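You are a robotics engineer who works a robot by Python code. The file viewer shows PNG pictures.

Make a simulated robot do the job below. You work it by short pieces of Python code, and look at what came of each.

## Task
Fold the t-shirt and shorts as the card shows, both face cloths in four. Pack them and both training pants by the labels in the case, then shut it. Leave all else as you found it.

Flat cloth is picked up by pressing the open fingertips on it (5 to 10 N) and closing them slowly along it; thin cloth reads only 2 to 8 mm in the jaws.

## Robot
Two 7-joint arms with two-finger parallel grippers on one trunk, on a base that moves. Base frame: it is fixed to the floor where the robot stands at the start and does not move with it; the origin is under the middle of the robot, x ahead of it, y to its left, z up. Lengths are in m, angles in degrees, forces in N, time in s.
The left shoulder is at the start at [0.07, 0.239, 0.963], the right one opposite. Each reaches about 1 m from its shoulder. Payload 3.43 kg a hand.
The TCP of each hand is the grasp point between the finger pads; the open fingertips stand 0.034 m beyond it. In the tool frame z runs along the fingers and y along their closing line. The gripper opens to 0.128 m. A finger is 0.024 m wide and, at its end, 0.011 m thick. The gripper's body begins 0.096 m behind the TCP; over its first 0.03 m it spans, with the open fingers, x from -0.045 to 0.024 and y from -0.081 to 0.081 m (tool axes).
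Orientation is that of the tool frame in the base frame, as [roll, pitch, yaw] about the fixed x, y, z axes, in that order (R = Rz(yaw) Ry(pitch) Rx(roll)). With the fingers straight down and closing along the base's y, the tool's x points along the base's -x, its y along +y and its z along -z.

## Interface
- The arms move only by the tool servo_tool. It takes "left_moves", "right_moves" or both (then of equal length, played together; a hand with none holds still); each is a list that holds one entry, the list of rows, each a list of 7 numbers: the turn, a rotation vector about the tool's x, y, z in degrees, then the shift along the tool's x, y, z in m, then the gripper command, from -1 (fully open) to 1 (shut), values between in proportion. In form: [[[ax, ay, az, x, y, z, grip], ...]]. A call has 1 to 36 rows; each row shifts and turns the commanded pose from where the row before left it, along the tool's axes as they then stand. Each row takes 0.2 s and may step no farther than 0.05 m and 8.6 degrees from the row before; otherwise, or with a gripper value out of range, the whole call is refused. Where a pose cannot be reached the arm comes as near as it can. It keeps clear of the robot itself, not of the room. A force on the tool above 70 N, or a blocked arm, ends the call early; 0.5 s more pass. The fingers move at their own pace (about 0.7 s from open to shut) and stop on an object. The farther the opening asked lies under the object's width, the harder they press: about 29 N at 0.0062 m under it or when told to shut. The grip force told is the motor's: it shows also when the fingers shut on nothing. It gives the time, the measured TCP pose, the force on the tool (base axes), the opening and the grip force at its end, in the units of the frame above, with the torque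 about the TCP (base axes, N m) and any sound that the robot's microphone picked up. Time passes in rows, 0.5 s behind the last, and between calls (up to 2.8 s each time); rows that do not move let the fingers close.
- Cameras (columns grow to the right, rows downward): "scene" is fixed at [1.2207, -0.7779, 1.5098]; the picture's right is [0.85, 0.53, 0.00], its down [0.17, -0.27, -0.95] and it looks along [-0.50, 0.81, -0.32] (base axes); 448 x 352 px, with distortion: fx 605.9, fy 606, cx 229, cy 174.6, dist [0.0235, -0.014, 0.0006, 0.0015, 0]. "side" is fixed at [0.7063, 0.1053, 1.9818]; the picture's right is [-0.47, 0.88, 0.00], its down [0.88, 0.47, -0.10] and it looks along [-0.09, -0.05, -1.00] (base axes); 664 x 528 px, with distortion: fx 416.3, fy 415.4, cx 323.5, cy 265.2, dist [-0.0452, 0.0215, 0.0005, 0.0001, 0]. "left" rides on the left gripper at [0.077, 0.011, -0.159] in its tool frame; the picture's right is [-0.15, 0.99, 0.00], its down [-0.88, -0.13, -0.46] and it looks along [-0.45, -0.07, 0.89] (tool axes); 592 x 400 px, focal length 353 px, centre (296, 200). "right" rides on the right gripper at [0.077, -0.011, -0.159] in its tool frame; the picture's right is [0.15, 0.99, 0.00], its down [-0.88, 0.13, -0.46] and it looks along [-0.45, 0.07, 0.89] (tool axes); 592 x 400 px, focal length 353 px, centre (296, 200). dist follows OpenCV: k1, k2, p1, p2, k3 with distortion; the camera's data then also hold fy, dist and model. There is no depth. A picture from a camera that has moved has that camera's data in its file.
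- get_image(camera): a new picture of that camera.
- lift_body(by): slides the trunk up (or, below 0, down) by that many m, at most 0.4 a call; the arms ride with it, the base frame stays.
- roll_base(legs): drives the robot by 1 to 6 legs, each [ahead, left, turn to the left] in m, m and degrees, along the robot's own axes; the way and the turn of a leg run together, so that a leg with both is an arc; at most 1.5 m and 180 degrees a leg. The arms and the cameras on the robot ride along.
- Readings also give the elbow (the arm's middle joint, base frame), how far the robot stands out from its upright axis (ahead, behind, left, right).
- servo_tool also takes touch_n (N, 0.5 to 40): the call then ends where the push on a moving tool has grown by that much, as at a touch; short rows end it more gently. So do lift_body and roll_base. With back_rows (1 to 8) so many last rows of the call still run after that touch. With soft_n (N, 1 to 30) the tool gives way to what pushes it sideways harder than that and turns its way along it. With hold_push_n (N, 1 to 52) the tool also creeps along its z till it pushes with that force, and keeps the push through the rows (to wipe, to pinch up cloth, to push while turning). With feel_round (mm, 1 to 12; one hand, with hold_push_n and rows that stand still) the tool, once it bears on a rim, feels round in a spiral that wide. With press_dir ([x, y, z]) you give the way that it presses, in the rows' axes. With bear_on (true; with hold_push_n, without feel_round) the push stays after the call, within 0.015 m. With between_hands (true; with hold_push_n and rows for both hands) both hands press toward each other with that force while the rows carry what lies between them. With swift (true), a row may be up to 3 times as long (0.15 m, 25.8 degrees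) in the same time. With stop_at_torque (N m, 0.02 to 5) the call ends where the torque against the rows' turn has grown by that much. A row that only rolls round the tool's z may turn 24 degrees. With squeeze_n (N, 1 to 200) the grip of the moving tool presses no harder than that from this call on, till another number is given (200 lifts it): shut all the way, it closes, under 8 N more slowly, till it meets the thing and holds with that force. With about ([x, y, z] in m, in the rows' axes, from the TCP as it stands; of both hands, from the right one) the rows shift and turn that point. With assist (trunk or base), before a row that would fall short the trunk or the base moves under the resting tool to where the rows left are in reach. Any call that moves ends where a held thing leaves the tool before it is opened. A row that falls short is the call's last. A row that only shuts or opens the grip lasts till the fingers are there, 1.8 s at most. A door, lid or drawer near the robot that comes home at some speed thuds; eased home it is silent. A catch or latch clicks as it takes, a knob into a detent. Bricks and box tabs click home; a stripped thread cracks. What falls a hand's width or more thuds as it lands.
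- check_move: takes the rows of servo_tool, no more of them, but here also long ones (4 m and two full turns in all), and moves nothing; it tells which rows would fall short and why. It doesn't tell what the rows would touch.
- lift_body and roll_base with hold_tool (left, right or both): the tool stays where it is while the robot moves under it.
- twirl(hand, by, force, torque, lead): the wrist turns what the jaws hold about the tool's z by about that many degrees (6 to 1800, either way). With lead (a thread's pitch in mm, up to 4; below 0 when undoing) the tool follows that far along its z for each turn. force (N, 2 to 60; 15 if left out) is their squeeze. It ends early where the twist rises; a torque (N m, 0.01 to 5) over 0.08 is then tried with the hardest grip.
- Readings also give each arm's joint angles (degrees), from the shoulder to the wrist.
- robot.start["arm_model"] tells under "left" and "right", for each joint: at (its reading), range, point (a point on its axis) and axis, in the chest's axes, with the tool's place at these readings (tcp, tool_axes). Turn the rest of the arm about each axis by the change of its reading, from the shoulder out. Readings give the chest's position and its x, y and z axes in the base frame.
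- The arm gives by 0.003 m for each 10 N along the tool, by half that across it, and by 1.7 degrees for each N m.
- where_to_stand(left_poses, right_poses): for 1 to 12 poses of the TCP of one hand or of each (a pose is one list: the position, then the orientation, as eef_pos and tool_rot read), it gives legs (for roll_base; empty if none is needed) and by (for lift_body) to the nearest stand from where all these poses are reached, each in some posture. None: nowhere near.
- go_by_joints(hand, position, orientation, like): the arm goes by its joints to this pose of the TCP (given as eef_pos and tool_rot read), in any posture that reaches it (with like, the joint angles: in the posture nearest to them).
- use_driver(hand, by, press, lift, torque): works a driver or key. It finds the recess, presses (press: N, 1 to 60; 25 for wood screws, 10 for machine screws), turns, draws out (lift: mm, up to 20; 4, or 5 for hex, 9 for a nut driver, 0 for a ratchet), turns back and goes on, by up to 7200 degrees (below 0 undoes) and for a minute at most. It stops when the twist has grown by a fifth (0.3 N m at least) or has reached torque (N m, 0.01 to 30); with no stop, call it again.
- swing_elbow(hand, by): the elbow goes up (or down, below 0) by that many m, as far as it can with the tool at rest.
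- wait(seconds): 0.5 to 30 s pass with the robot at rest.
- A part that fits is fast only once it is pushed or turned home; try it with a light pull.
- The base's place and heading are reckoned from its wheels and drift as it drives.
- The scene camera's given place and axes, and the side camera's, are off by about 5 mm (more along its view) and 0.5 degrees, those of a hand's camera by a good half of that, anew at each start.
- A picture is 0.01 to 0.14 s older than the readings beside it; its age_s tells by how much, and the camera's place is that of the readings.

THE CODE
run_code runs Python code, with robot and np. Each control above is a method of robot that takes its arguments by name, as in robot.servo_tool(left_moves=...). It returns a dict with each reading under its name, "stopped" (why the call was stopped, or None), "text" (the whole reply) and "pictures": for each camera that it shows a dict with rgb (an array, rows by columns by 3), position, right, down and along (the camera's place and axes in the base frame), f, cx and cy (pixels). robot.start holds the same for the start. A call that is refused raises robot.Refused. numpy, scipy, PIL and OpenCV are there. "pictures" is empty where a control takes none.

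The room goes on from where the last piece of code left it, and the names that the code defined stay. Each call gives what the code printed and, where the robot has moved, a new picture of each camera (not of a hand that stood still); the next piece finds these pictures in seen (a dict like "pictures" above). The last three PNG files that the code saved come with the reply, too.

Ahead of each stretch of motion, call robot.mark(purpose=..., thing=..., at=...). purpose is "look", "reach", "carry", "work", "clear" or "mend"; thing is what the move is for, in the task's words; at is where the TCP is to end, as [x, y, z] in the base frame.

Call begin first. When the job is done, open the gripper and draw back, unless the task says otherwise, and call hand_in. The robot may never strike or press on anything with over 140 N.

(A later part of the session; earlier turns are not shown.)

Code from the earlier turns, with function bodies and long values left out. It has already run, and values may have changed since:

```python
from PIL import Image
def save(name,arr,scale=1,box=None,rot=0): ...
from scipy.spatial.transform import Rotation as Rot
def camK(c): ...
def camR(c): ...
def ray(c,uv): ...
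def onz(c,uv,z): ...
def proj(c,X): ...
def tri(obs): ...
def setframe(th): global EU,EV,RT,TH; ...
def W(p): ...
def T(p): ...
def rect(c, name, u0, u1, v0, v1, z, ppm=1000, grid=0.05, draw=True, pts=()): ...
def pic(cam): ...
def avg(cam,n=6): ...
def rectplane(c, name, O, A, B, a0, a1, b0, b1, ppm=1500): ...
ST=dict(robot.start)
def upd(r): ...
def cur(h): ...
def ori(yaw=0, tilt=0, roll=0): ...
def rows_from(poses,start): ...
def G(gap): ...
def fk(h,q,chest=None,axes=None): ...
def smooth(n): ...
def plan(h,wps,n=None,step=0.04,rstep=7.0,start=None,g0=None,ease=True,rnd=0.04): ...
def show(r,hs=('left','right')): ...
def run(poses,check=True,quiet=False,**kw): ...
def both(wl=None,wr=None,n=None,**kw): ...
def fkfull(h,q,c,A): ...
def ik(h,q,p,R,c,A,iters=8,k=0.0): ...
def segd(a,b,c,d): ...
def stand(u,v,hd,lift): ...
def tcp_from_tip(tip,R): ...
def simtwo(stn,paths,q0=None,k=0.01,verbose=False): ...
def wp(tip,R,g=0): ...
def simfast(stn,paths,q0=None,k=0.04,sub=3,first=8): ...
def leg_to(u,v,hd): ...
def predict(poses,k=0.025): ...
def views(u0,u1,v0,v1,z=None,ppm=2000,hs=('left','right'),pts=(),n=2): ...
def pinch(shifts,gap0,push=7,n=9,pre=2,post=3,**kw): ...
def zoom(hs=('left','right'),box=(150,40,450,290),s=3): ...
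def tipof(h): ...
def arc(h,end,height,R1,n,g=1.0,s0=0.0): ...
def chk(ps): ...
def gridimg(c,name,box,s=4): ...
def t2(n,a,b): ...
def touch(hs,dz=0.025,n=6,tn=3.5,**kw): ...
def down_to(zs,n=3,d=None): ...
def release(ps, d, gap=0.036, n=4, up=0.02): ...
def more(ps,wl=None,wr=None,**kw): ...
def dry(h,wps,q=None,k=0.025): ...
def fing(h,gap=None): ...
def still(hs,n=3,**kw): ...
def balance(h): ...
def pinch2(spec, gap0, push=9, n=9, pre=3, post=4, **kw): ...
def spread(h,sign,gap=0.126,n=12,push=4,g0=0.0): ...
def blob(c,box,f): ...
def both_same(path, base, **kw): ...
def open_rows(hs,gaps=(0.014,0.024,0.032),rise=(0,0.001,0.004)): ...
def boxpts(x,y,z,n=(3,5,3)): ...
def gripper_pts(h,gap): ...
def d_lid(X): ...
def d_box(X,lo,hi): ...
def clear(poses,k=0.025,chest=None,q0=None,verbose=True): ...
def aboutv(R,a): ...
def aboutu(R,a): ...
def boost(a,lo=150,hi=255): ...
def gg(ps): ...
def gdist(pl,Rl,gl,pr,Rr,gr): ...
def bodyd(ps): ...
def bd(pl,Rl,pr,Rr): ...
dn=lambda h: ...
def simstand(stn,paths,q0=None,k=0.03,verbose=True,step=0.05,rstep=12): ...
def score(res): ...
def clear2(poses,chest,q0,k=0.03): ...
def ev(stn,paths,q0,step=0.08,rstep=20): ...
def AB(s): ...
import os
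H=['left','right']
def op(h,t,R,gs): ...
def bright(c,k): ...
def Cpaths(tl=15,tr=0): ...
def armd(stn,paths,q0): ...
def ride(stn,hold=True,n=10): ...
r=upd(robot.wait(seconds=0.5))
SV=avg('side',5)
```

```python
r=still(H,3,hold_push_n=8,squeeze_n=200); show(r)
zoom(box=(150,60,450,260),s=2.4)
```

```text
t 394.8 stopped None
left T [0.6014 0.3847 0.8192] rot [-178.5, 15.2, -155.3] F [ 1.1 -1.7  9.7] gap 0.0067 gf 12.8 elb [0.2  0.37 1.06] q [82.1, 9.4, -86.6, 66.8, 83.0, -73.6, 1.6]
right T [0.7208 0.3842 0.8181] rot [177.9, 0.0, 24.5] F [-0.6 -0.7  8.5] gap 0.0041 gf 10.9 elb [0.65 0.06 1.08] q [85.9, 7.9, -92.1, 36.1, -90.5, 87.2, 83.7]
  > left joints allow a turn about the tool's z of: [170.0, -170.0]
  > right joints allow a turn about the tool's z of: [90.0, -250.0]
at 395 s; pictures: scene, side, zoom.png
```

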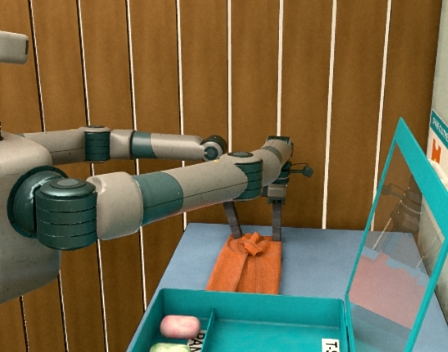

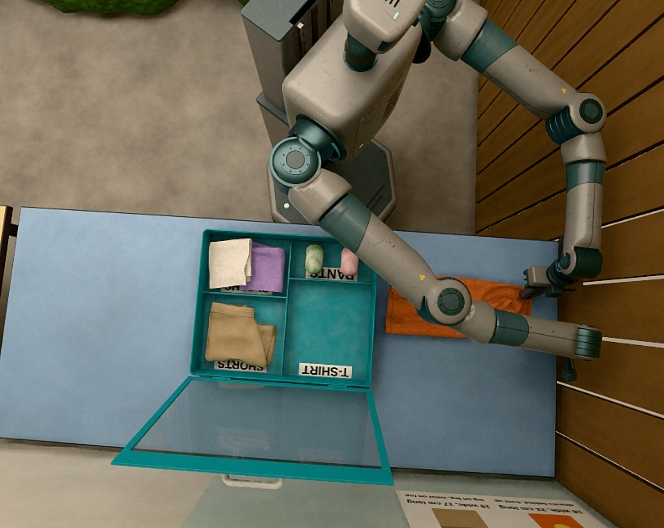

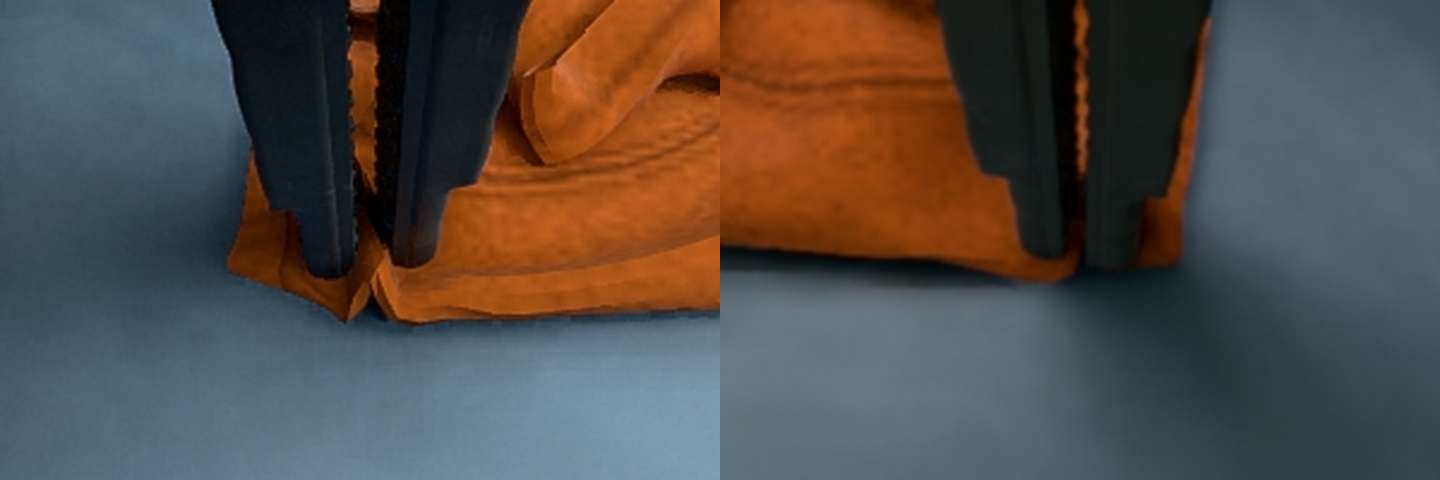

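```python
tl,tr=tipof('left'),tipof('right'); print(tl,tr)
RL0,RR0=ori(0,15),ori(-180,0)
seq=[(0.372,0.822,0,0),(0.30,0.868,4,-0.001),(0.18,0.878,9,-0.002),(0.092,0.85,14,-0.003),(0.052,0.812,16,-0.003)]
ps=both([wp([tl[0]+du,v,z],aboutu(RL0,a),1) for v,z,a,du in seq],[wp([tr[0]+du,v,z],aboutu(RR0,a),1) for v,z,a,du in seq],step=0.022,rnd=0.05)
clear(ps); gg(ps); predict(ps)
robot.mark(purpose='work',thing='t-shirt',at=list(map(float,ps['right'][-1][0])))
r=run(ps); SV=avg('side',5); rect(bright(SV,1.3),'side_top.png',0.50,0.86,-0.08,0.36,0.79,ppm=2000)
LV=avg('left',2); RV=avg('right',2); rect(bright(LV,1.3),'left_top.png',0.52,0.80,-0.08,0.30,0.79,ppm=2200); rect(bright(RV,1.3),'right_top.png',0.52,0.80,-0.08,0.30,0.79,ppm=2200)
```

```text
[0.6103 0.3838 0.7864] [0.7208 0.3829 0.7841]
left {'wallL': (0.025, 'hand', 0), 'case': (0.059, 'hand', 21)} [ 90 -15 -98 100  68 -88  59] elb [0.34 0.25 1.11]
right {'lid': (0.057, 'elbow', 17), 'wallL': (0.024, 'hand', 0), 'case': (0.07, 'hand', 21)} [  84   69  -90  125 -101   72  113] elb [ 0.81 -0.35  1.09]
grippers apart 0.056 at row 18, end 0.056
left n 22 elbow min [0.2  0.25 1.06] max [0.34 0.37 1.13] wrist max [0.54 0.39 1.13] err 0.000 lim 0.91 q [ 90. -15. -98. 100.  68. -88.  59.]
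right n 22 elbow min [ 0.66 -0.35  1.09] max [0.82 0.06 1.14] wrist max [0.72 0.39 1.14] err 0.000 lim 0.76 q [  84.   69.  -90.  125. -101.   72.  113.]
arms apart 0.12
t 400.7 stopped None
left T [0.6    0.0441 0.8388] rot [163.8, 14.1, -159.3] F [1.6 0.5 0.1] gap 0.0044 gf 29.4 elb [0.34 0.25 1.1 ] q [87.2, -14.8, -97.3, 99.2, 65.6, -89.8, 58.2]
right T [0.7169 0.0432 0.84  ] rot [-164.1, -0.1, 24.1] F [-1.2  1.5 -0.1] gap 0.0033 gf 8.8 elb [ 0.81 -0.35  1.09] q [80.3, 69.0, -87.6, 125.4, -103.1, 72.0, 113.5]
  > left joints allow a turn about the tool's z of: [230.0, -130.0]
  > right joints allow a turn about the tool's z of: [60.0, -280.0]
at 403 s; pictures: scene, right, left, side, side_top.png, left_top.png, right_top.png
```

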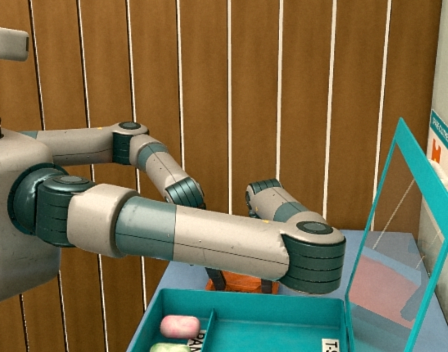

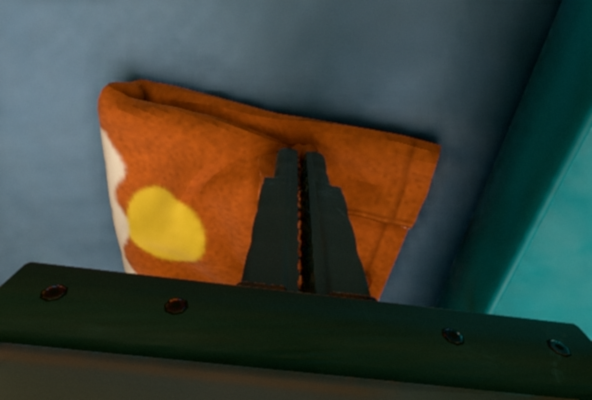

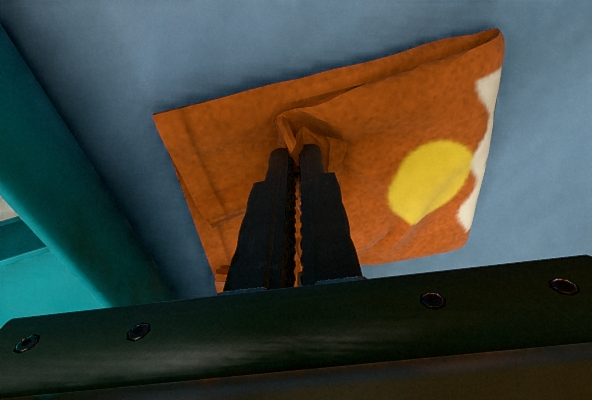

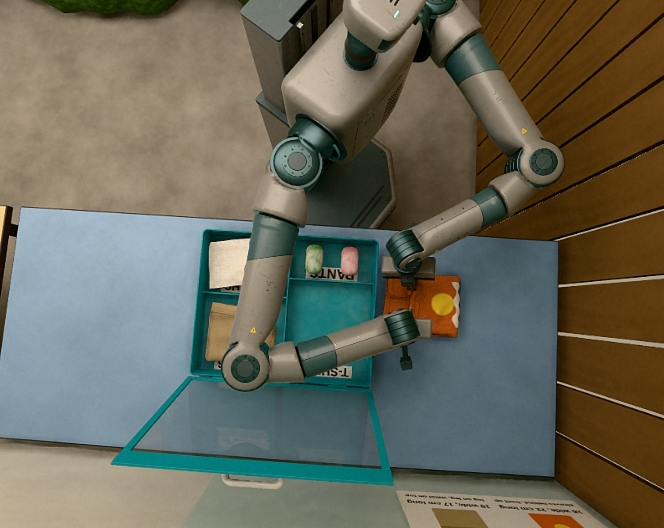

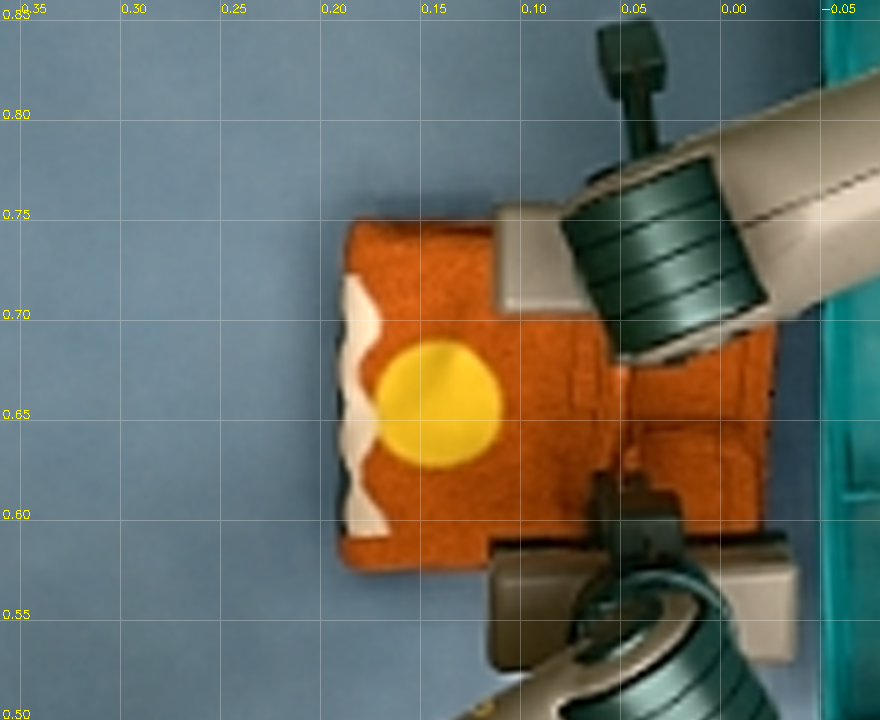

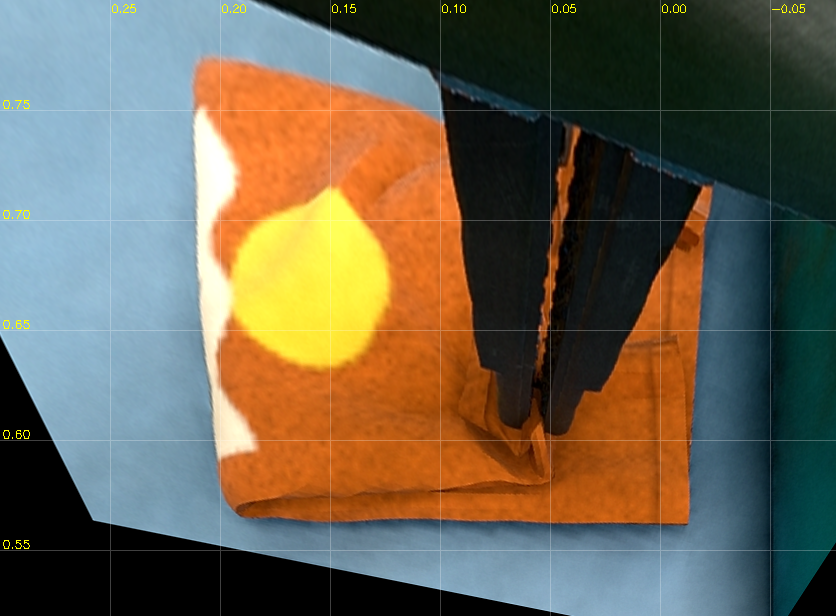

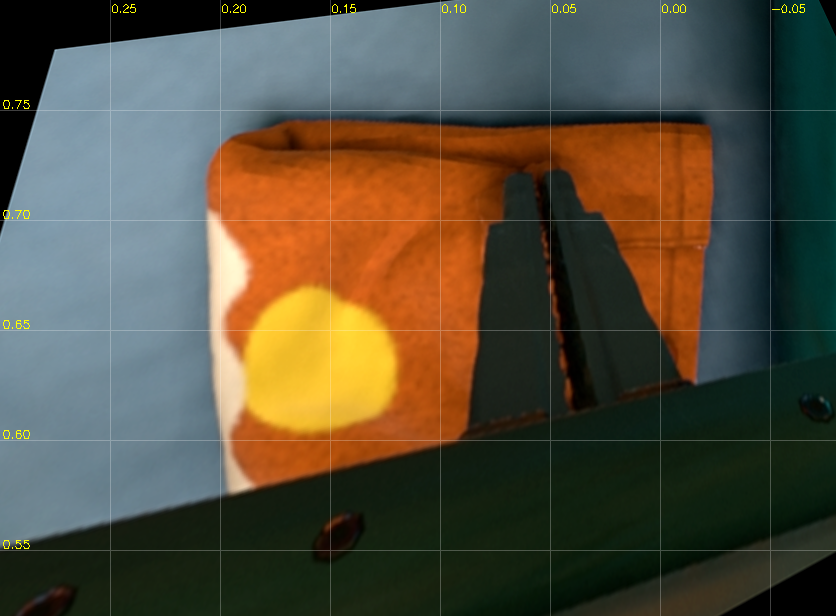

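```python
tl,tr=tipof('left'),tipof('right'); Rl,Rr=cur('left')[1],cur('right')[1]
def op2(t,R,gs): return [(W(tcp_from_tip(t+[0,dv,z],R)),R,G(g)) for g,dv,z in gs]
gs=((0.014,-0.003,-0.003),(0.026,-0.005,-0.002),(0.038,-0.006,0.002),(0.044,-0.006,0.008),(0.044,-0.006,0.016))
ps={'left':op2(tl,Rl,gs),'right':op2(tr,Rr,gs)}
clear(ps)
robot.mark(purpose='clear',thing='t-shirt',at=list(map(float,ps['right'][-1][0])))
r=run(ps); SV=avg('side',5); rect(bright(SV,1.3),'side_top.png',0.54,0.80,-0.06,0.24,0.80,ppm=2600)
LV=avg('left',2); RV=avg('right',2)
Image.fromarray(np.hstack([np.array(Image.fromarray(bright(c,1.4)['rgb']).crop((130,30,470,300)).resize((782,621),Image.LANCZOS).rotate(180)) for c in(LV,RV)])).save('zoom.png')
```

```text
left {'case': (0.05, 'hand', 3)} [ 89 -15 -97  99  68 -90  59] elb [0.34 0.25 1.11]
right {'lid': (0.057, 'elbow', 0), 'case': (0.049, 'hand', 3)} [  80   70  -84  126 -101   74  113] elb [ 0.81 -0.35  1.09]
t 404.5 stopped None
left T [0.6003 0.0379 0.8545] rot [163.8, 14.0, -159.3] F [ 0.9 -0.2 -1.6] gap 0.0444 gf 0.2 elb [0.34 0.25 1.1 ] q [88.2, -15.4, -95.7, 99.4, 66.9, -91.1, 58.4]
right T [0.7174 0.037  0.8556] rot [-164.1, 0.1, 24.1] F [-0.8  0.9 -0.6] gap 0.0444 gf 0.1 elb [ 0.81 -0.35  1.1 ] q [81.4, 70.1, -86.3, 126.2, -101.1, 73.5, 112.9]
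  > left joints allow a turn about the tool's z of: [230.0, -130.0]
  > right joints allow a turn about the tool's z of: [60.0, -280.0]
at 405 s; pictures: scene, right, left, side, side_top.png, zoom.png
```

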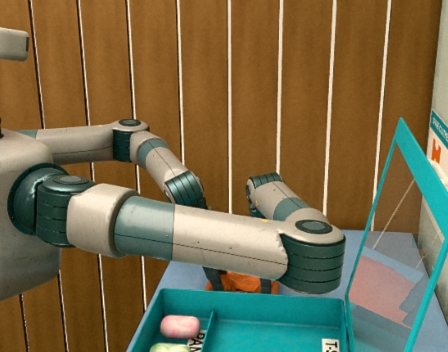

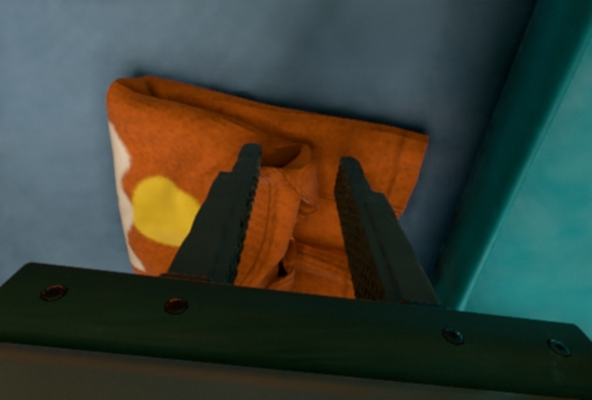

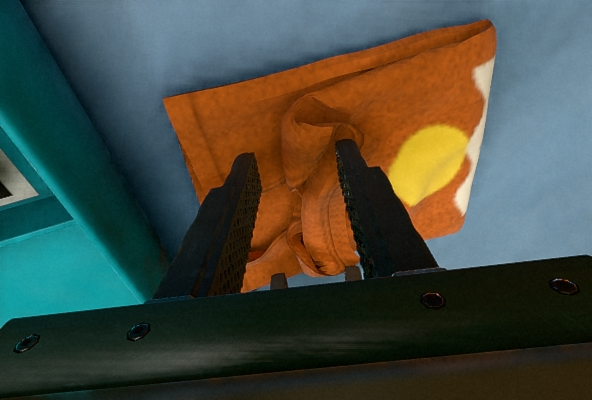

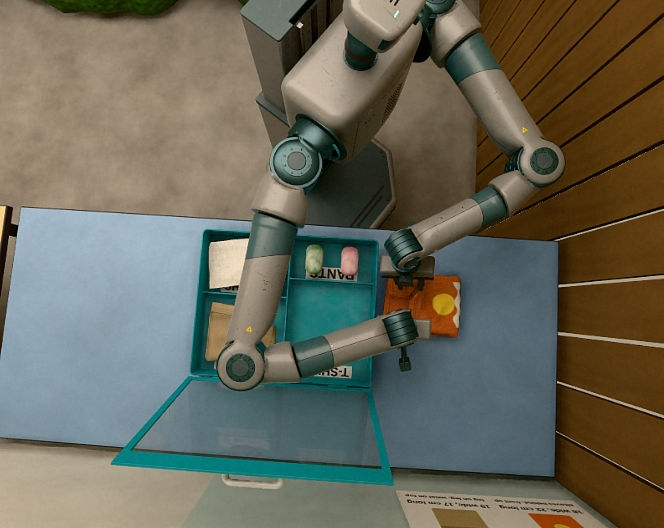

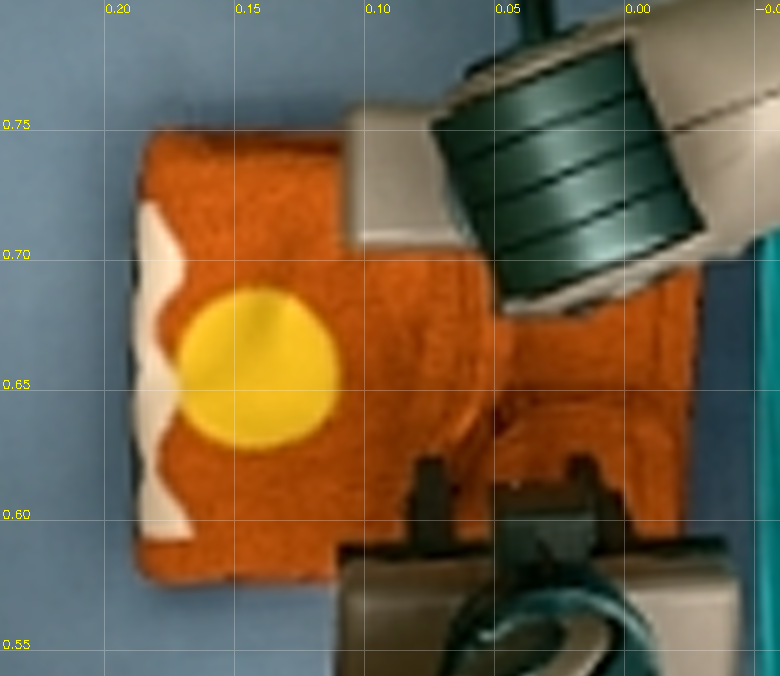

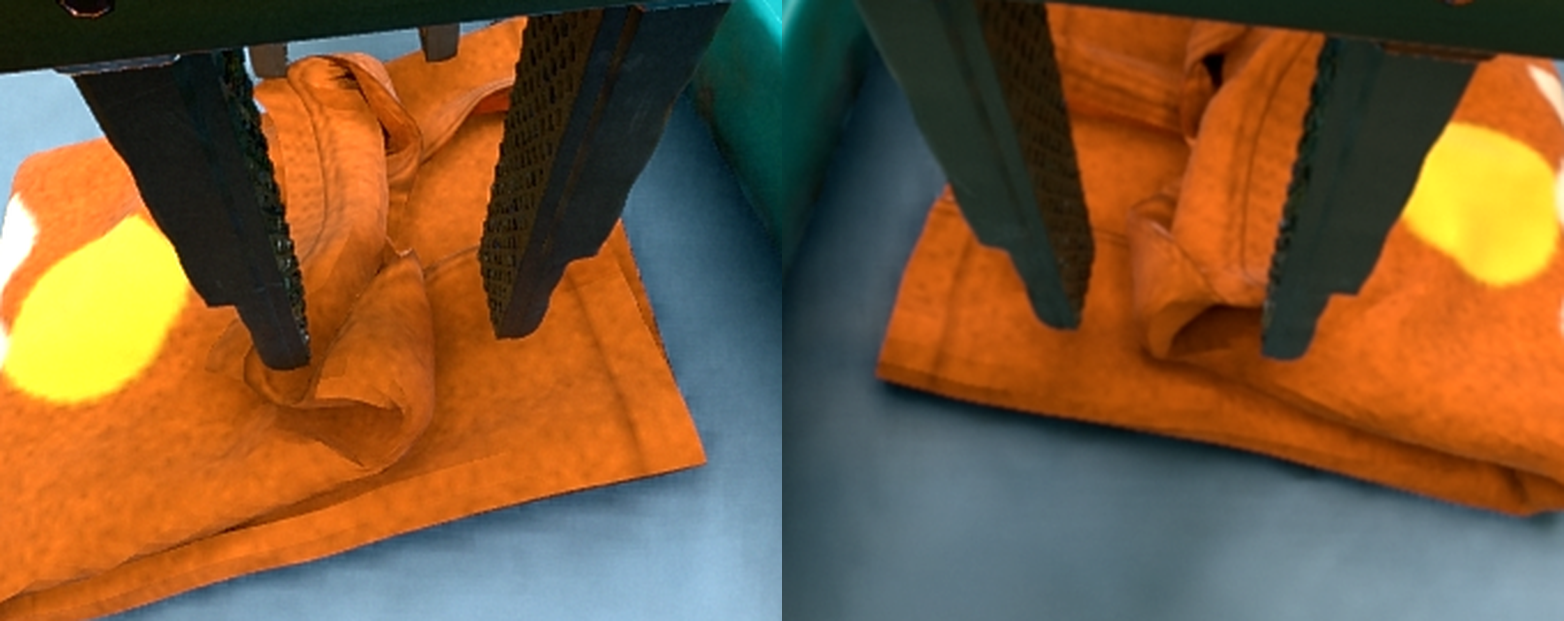

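```python
gridimg(bright(LV,1.4),'gl.png',(250,60,430,300),s=4); gridimg(bright(RV,1.5),'gr.png',(180,90,380,300),s=4)
ims=[]
for z in(0.797,0.81):
    rect(bright(LV,1.4),'a.png',0.56,0.76,-0.03,0.16,z,ppm=2000,grid=0.025); rect(bright(RV,1.5),'b.png',0.56,0.76,-0.03,0.16,z,ppm=2000,grid=0.025); rect(bright(SV,1.3),'c.png',0.56,0.76,-0.03,0.16,z,ppm=2000,grid=0.025)
    ims.append(np.hstack([np.array(Image.open(f)) for f in('a.png','b.png','c.png')]))
Image.fromarray(np.vstack(ims)).save('cmp.png')
for f in('a.png','b.png','c.png'): os.remove(f)
print(T(LV['position']),T(RV['position']))
```

```text
[0.4865 0.0119 0.9861] [0.7939 0.0049 1.012 ]
at 405 s; pictures: gl.png, gr.png, cmp.png
```

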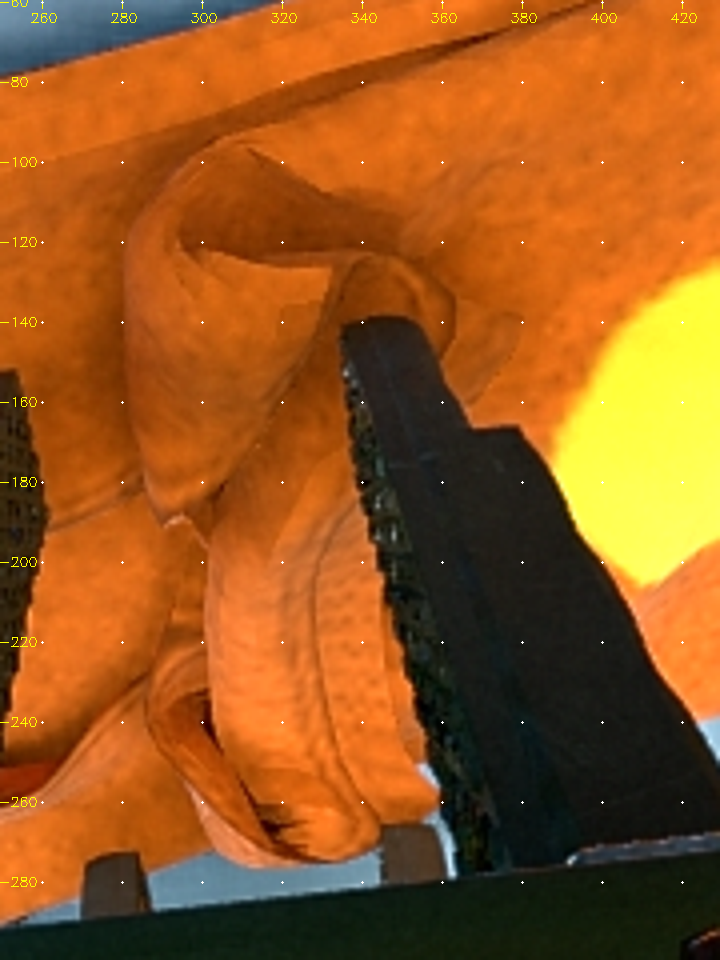

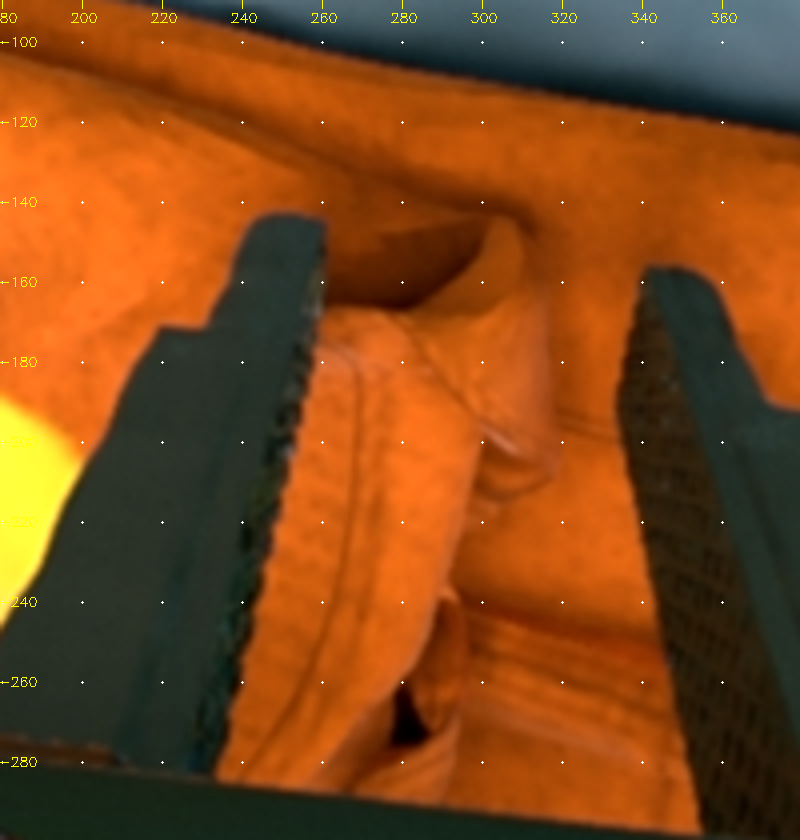

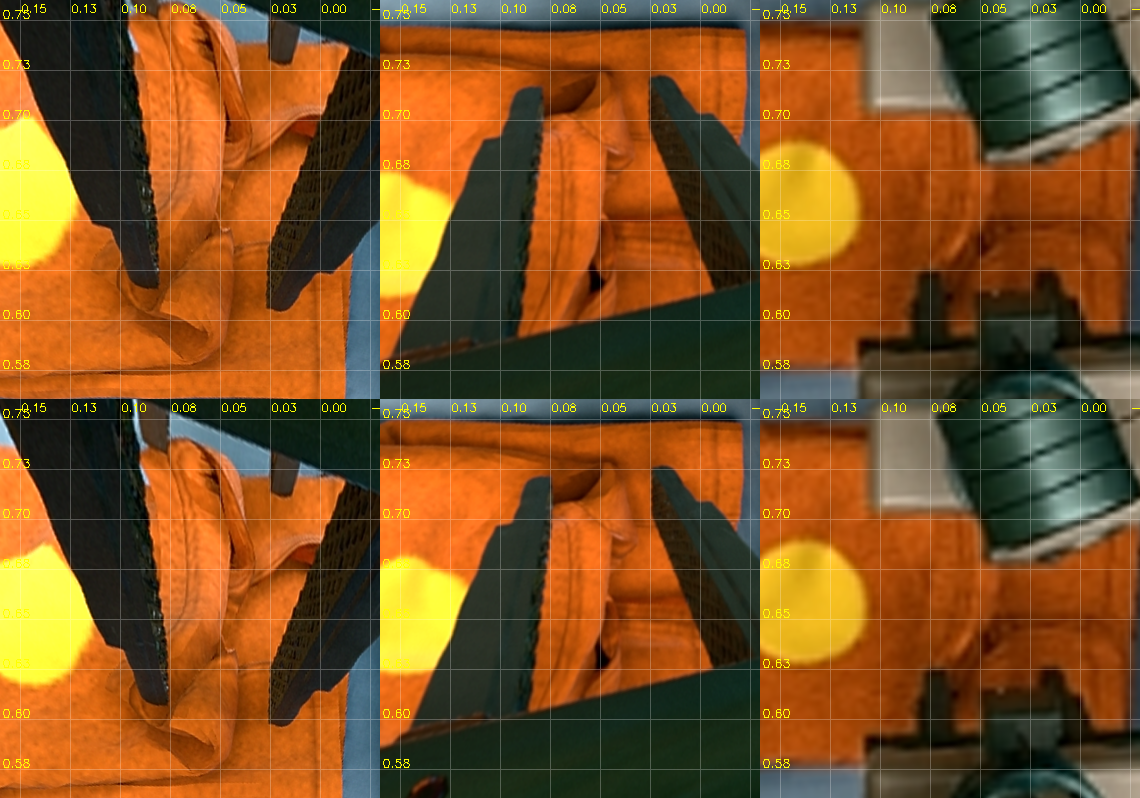

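```python
RL1,RR1=aboutu(ori(0,15),6),aboutu(ori(-180,0),6)
ps=both([wp([0.612,0.07,0.845],aboutu(ori(0,15),12),G(0.02)),wp([0.614,0.122,0.838],RL1,1),wp([0.614,0.122,0.812],RL1,1)],[wp([0.716,0.07,0.843],aboutu(ori(-180),12),G(0.02)),wp([0.713,0.122,0.836],RR1,1),wp([0.713,0.122,0.81],RR1,1)],step=0.02,rnd=0.02)
ps=more(ps,[wp([0.614,0.075,0.8105],RL1,1),wp([0.614,0.03,0.804],RL1,1),wp([0.614,-0.004,0.80],RL1,1)],[wp([0.713,0.075,0.8085],RR1,1),wp([0.713,0.03,0.802],RR1,1),wp([0.713,-0.004,0.798],RR1,1)],step=0.011,rnd=0.01)
clear(ps); gg(ps); predict(ps)
robot.mark(purpose='work',thing='t-shirt',at=list(map(float,ps['right'][-1][0])))
r=run(ps); SV=avg('side',5); rect(bright(SV,1.3),'side_top.png',0.54,0.80,-0.06,0.24,0.80,ppm=2600)
LV=avg('left',2); RV=avg('right',2)
Image.fromarray(np.hstack([np.array(Image.fromarray(bright(c,1.4)['rgb']).crop(b).resize((782,621),Image.LANCZOS).rotate(180)) for c,b in((LV,(230,0,570,270)),(RV,(20,30,360,300)))])).save('zoom.png')
```

```text
left {'case': (0.028, 'hand', 20)} [ 85 -16 -96  98  69 -84  60] elb [0.35 0.24 1.08]
right {'lid': (0.051, 'elbow', 10), 'case': (0.028, 'hand', 20)} [ 79  70 -86 127 -99  82 112] elb [ 0.81 -0.36  1.09]
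grippers apart 0.045 at row 15, end 0.045
left n 21 elbow min [0.28 0.24 1.08] max [0.35 0.31 1.11] wrist max [0.54 0.09 1.1 ] err 0.000 lim 0.92 q [ 85. -16. -96.  98.  69. -84.  60.]
right n 21 elbow min [ 0.81 -0.36  1.09] max [ 0.82 -0.23  1.1 ] wrist max [0.72 0.09 1.11] err 0.000 lim 0.76 q [ 79.  70. -86. 127. -99.  82. 112.]
arms apart 0.11
t 409.6 stopped None
left T [ 0.6049 -0.0066  0.8325] rot [173.4, 15.1, -157.4] F [ 0.5  0.6 -0.9] gap 0.0015 gf 28.5 elb [0.34 0.24 1.07] q [83.6, -16.1, -93.4, 98.7, 67.3, -87.0, 59.1]
right T [ 0.7128 -0.0074  0.8314] rot [-173.7, 0.1, 24.6] F [-0.7  0.6  0. ] gap 0.0 gf 22.8 elb [ 0.81 -0.36  1.09] q [80.6, 70.6, -87.1, 127.2, -98.5, 81.3, 112.2]
  > left joints allow a turn about the tool's z of: [230.0, -130.0]
  > right joints allow a turn about the tool's z of: [60.0, -280.0]
at 410 s; pictures: scene, right, left, side, side_top.png, zoom.png
```

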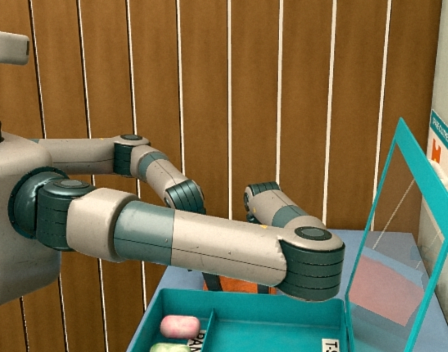

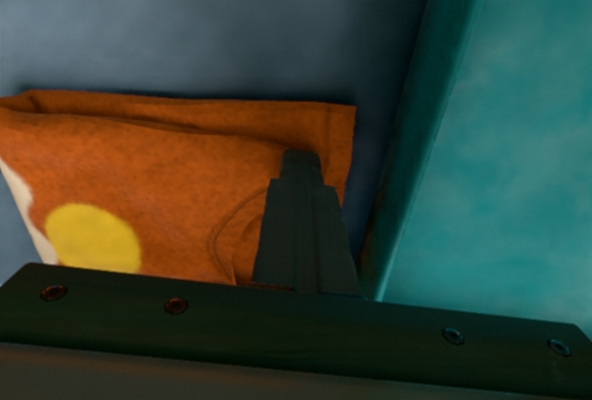

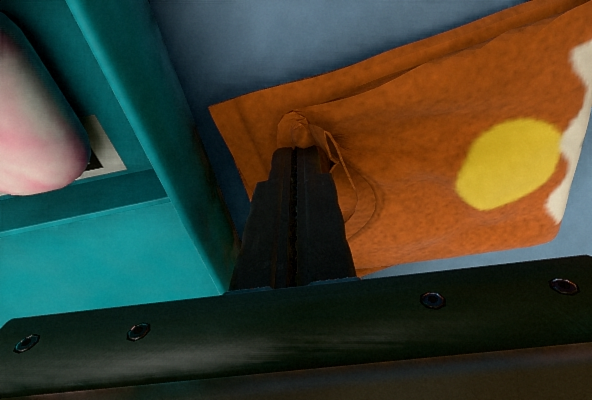

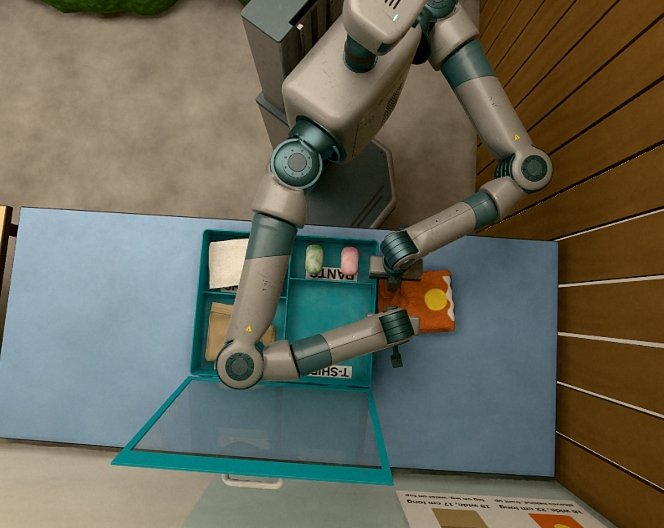

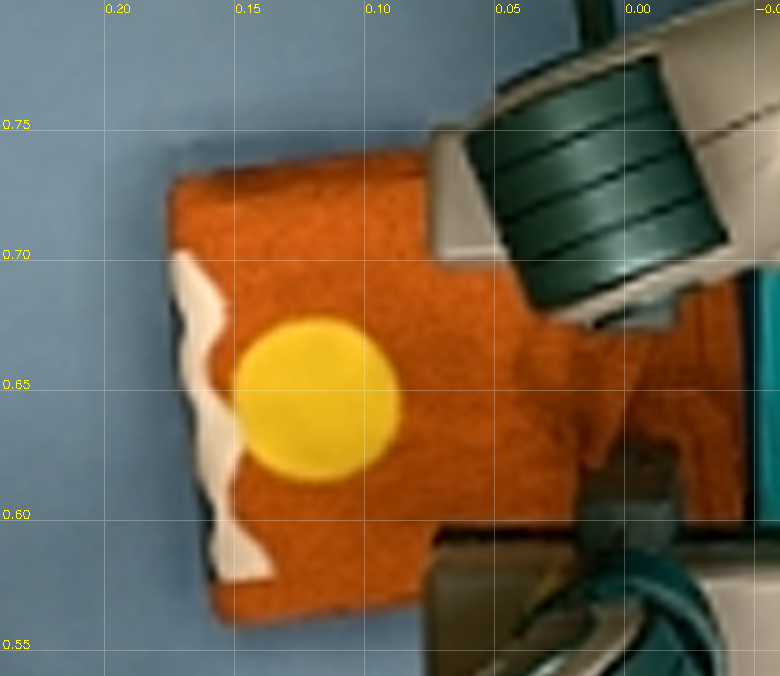

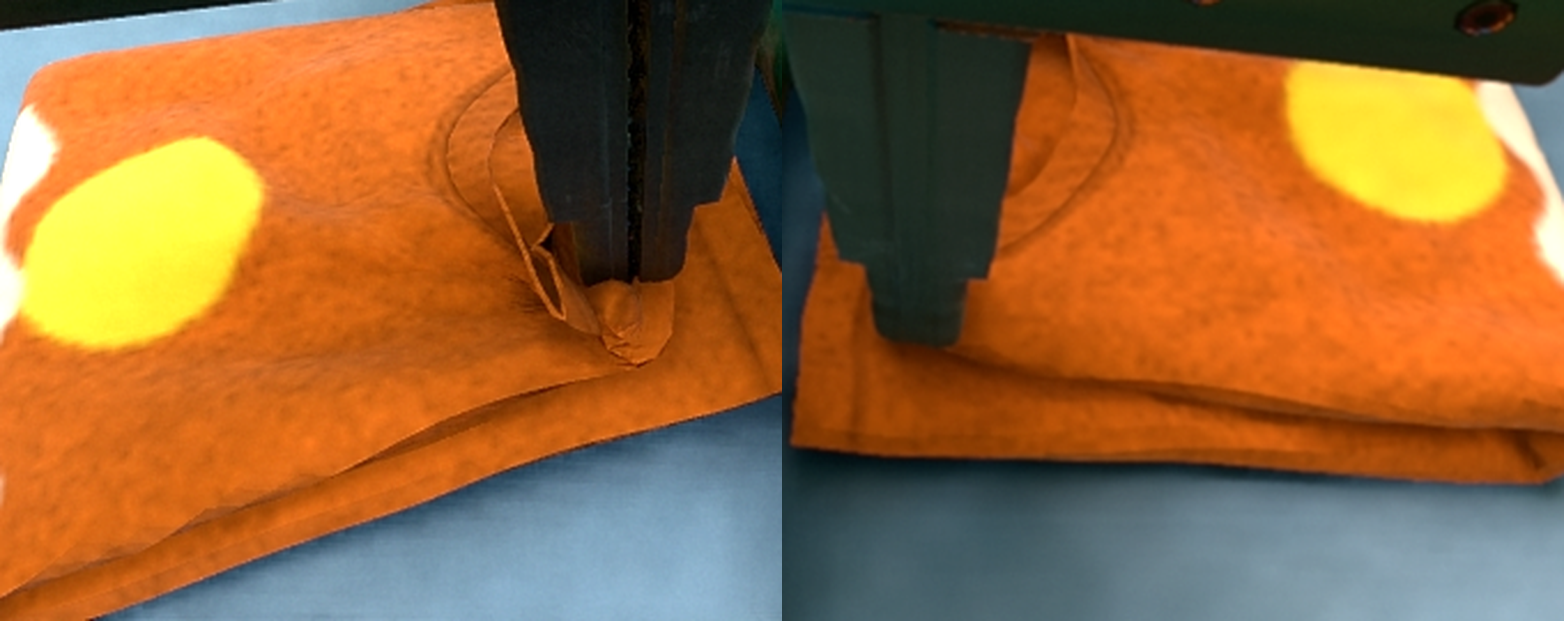

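```python
tl,tr=tipof('left'),tipof('right'); Rl,Rr=cur('left')[1],cur('right')[1]
ps={'left':op2(tl,Rl,((0.012,-0.003,0.002),(0.016,-0.004,0.006),(0.016,-0.004,0.012))),'right':op2(tr,Rr,((0,0,0.004),(0,0,0.012),(0,0.001,0.022)))}
ps=more(ps,[wp(tl+[-0.004,0.0,0.035],Rl,G(0.016)),wp(tl+[-0.006,0.03,0.05],Rl,G(0.016))],[wp(tr+[0.005,0.02,0.055],Rr,1),wp([0.73,0.07,0.865],ori(-180),G(0.03))],step=0.018)
clear(ps); gg(ps)
robot.mark(purpose='mend',thing='t-shirt',at=list(map(float,ps['left'][-1][0])))
r=run(ps); SV=avg('side',5); rect(bright(SV,1.3),'side_top.png',0.54,0.80,-0.08,0.22,0.80,ppm=2600)
LV=avg('left',2); RV=avg('right',2)
Image.fromarray(np.hstack([np.array(Image.fromarray(bright(c,1.4)['rgb']).crop(b).resize((782,621),Image.LANCZOS).rotate(180)) for c,b in((LV,(160,0,500,270)),(RV,(160,30,500,300)))])).save('zoom.png')
```

```text
left {'case': (0.018, 'hand', 1)} [ 91 -12 -91 101  74 -86  57] elb [0.33 0.26 1.12]
right {'lid': (0.053, 'elbow', 7), 'case': (0.029, 'hand', 0)} [ 89  57 -85 112 -89  94 111] elb [ 0.82 -0.26  1.11]
grippers apart 0.045 at row 2, end 0.071
t 412.4 stopped None
left T [0.5989 0.0227 0.8824] rot [173.4, 15.0, -157.4] F [ 1.1  0.  -1.6] gap 0.0163 gf 0.1 elb [0.33 0.26 1.09] q [87.6, -12.6, -88.2, 100.7, 71.9, -89.8, 56.4]
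right T [0.7296 0.0695 0.8994] rot [179.7, -0.2, 24.6] F [-0.3 -0.1 -0.1] gap 0.03 gf 0.0 elb [ 0.82 -0.26  1.11] q [90.4, 57.3, -86.4, 112.7, -88.5, 93.9, 110.8]
  > left joints allow a turn about the tool's z of: [230.0, -130.0]
  > right joints allow a turn about the tool's z of: [60.0, -280.0]
at 412 s; pictures: scene, right, left, side, side_top.png, zoom.png
```

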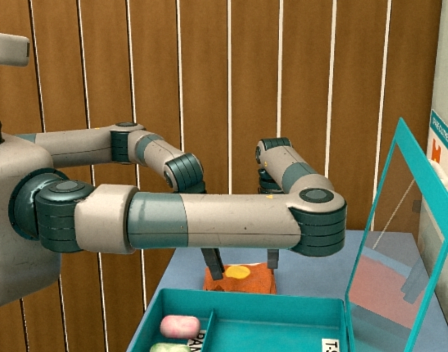

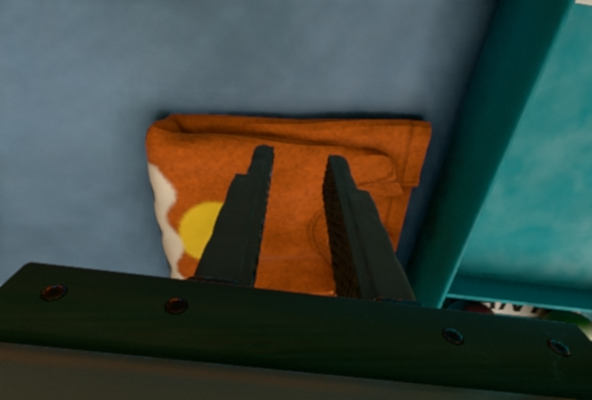

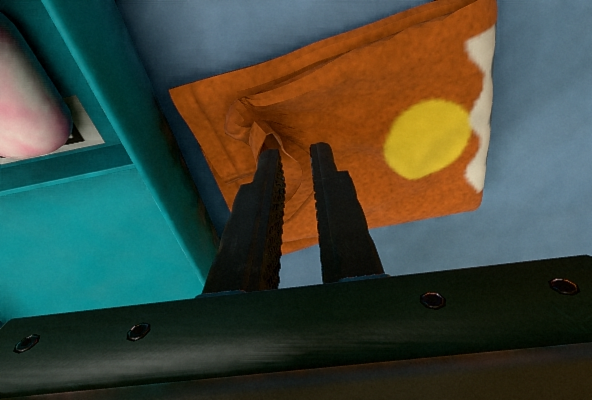

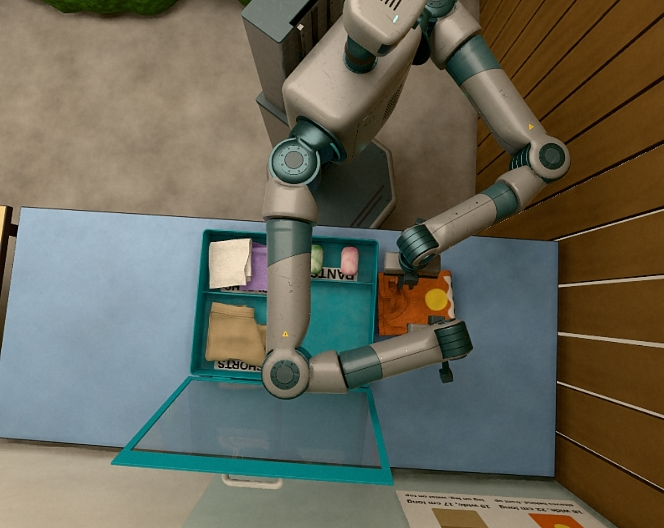

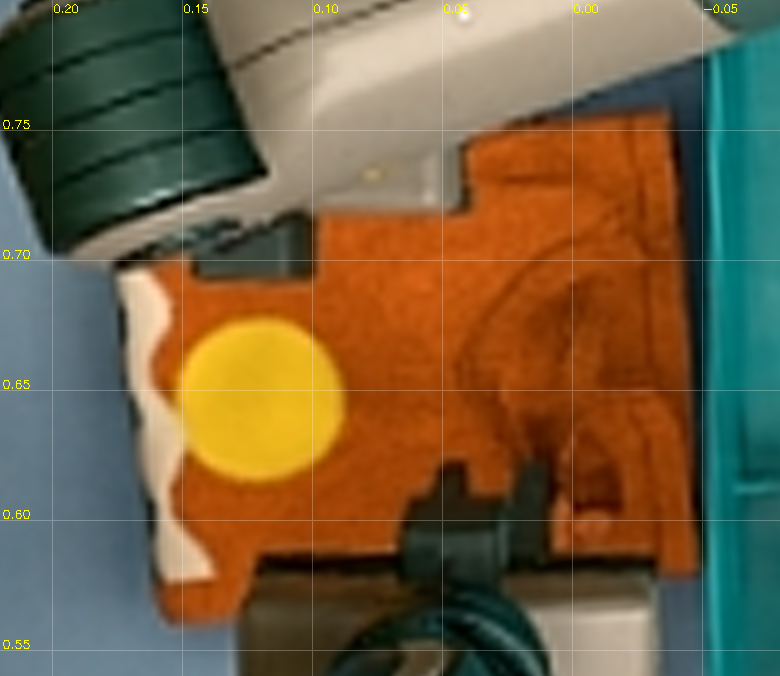

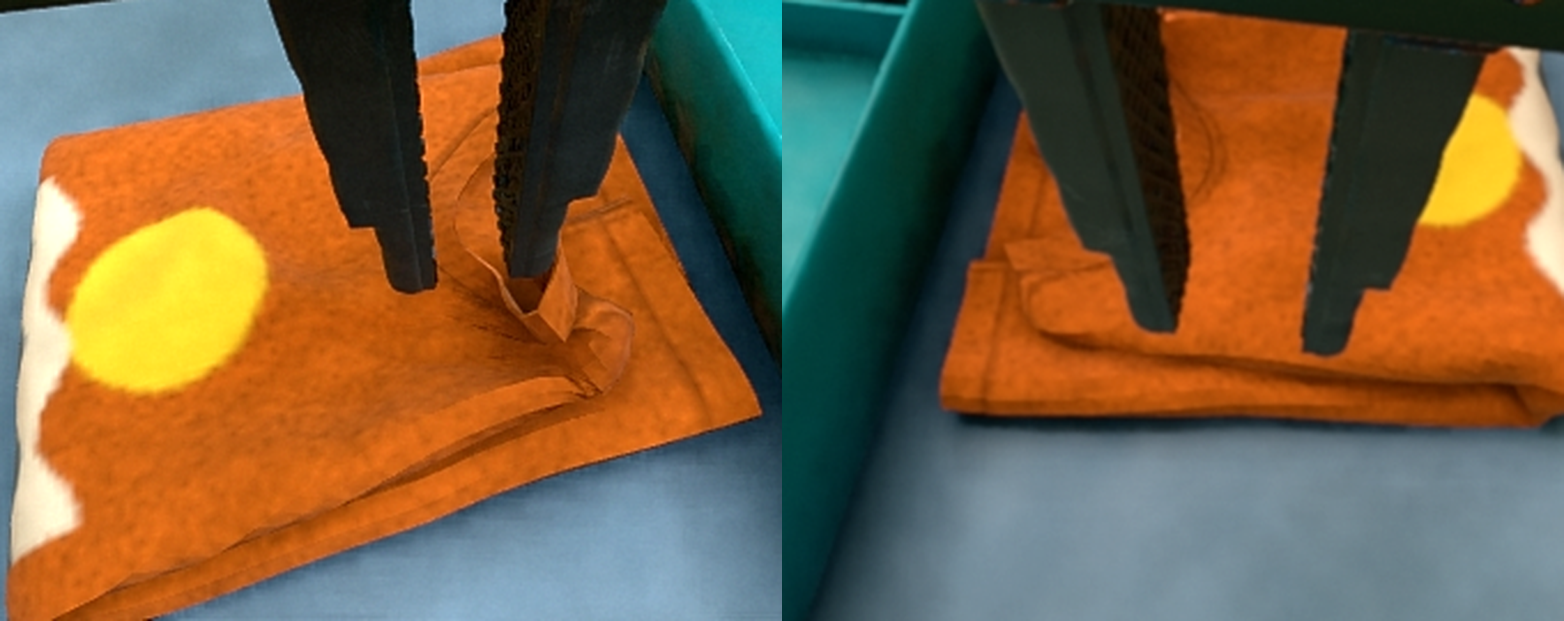

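```python
gridimg(bright(LV,1.5),'gl.png',(200,70,340,210),s=5)
cs=proj(SV,W([0.61,0.0,0.81]))[0]; print(cs); gridimg(bright(SV,1.5),'gs.png',(int(cs[0])-25,int(cs[1])-25,int(cs[0])+25,int(cs[1])+25),s=12)
def pair(c,z,rot,lean=0,tl=12,g=1,sep=0.055):
    # c: centre of the two tips (u,v); rot: azimuth of the line left->right hand; lean>0: fingers point toward the held end
    e=np.array([np.cos(np.radians(rot)),np.sin(np.radians(rot))]); ax=W([e[0],e[1],0]); Rl_=Rot.from_rotvec(ax*np.radians(lean))
    return (wp([*(np.array(c)-sep*e),z],Rl_*ori(rot,tl),g), wp([*(np.array(c)+sep*e),z],Rl_*ori(rot-180,0),g))
def pp(seq): 
    L=[pair(*s) for s in seq]; return {'left':[x[0] for x in L],'right':[x[1] for x in L]}
q0={h:np.array(ST[h+'_joint angles']) for h in H}; a=T(np.r_[ST['robot x, y, heading'][:2],0])
r1,qP=ev((a[0],a[1],55.4,0.15),pp([((0.651,0.129),0.79,5.7),((0.655,0.09),0.88,5.7)]),q0); print(r1,qP)
for S3 in[(0.05,-0.12,12,0.30),(0.08,-0.12,5,0.30),(0.08,-0.16,10,0.30),(0.05,-0.15,15,0.30),(0.1,-0.1,0,0.3)]:
    path=pp([((0.66,-0.18),1.03,5.7-55.4+S3[2]),((0.65,-0.18),1.03,-65),((0.635,-0.18),1.0,-90,-15),((0.64,-0.18),0.935,-90,-15),((0.72,-0.18),0.90,-90,-10),((0.80,-0.18),0.795,-90,0)])
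    r2,q=ev(S3,path,qP); print(S3,r2,np.round(simfast(S3,path,qP)[:3],3),[np.round(q[h]).astype(int) for h in H])
```

```text
[394.9739 283.5696]
(0.063, 0.0, 0.81, ('r', 'lid', 'elbow')) {'left': array([ 91.3103,  -5.572 , -86.6467,  96.8935,  82.1965, -85.7623,  52.9473]), 'right': array([ 93.719 ,  53.2245, -89.2974, 110.7865, -86.5414,  92.707 , 107.3512])}
(0.05, -0.12, 12, 0.3) (0.076, 0.049, 1.0, ('r', 'lid', 'fore')) [0.03  0.114 0.959] [array([ 73, -23, -86,   2,  90, -72, -77]), array([  78,   32, -101,   68,  -93,   70,  140])]
(0.08, -0.12, 5, 0.3) (0.074, 0.0, 0.92, ('l', 'lid', 'fore')) [0.    0.115 0.92 ] [array([ 72,   0, -90,  47,  86, -70, -50]), array([  79,   24, -103,   68,  -93,   70,  141])]
(0.08, -0.16, 10, 0.3) (0.074, 0.0, 0.95, ('l', 'lid', 'fore')) [0.    0.115 0.95 ] [array([ 72,  -4, -89,  41,  87, -71, -57]), array([  79,   27, -104,   72,  -94,   70,  147])]
(0.05, -0.15, 15, 0.3) (0.076, 0.059, 1.0, ('r', 'lid', 'fore')) [0.037 0.113 1.   ] [array([ 73, -23, -87,   2,  90, -72, -79]), array([  78,   33, -102,   70,  -93,   70,  144])]
(0.1, -0.1, 0, 0.3) (0.074, 0.0, 0.91, ('l', 'lid', 'fore')) [0.    0.115 0.912] [array([ 72,   9, -91,  60,  84, -69, -39]), array([  80,   20, -104,   69,  -93,   70,  140])]
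at 412 s; pictures: gl.png, gs.png
```

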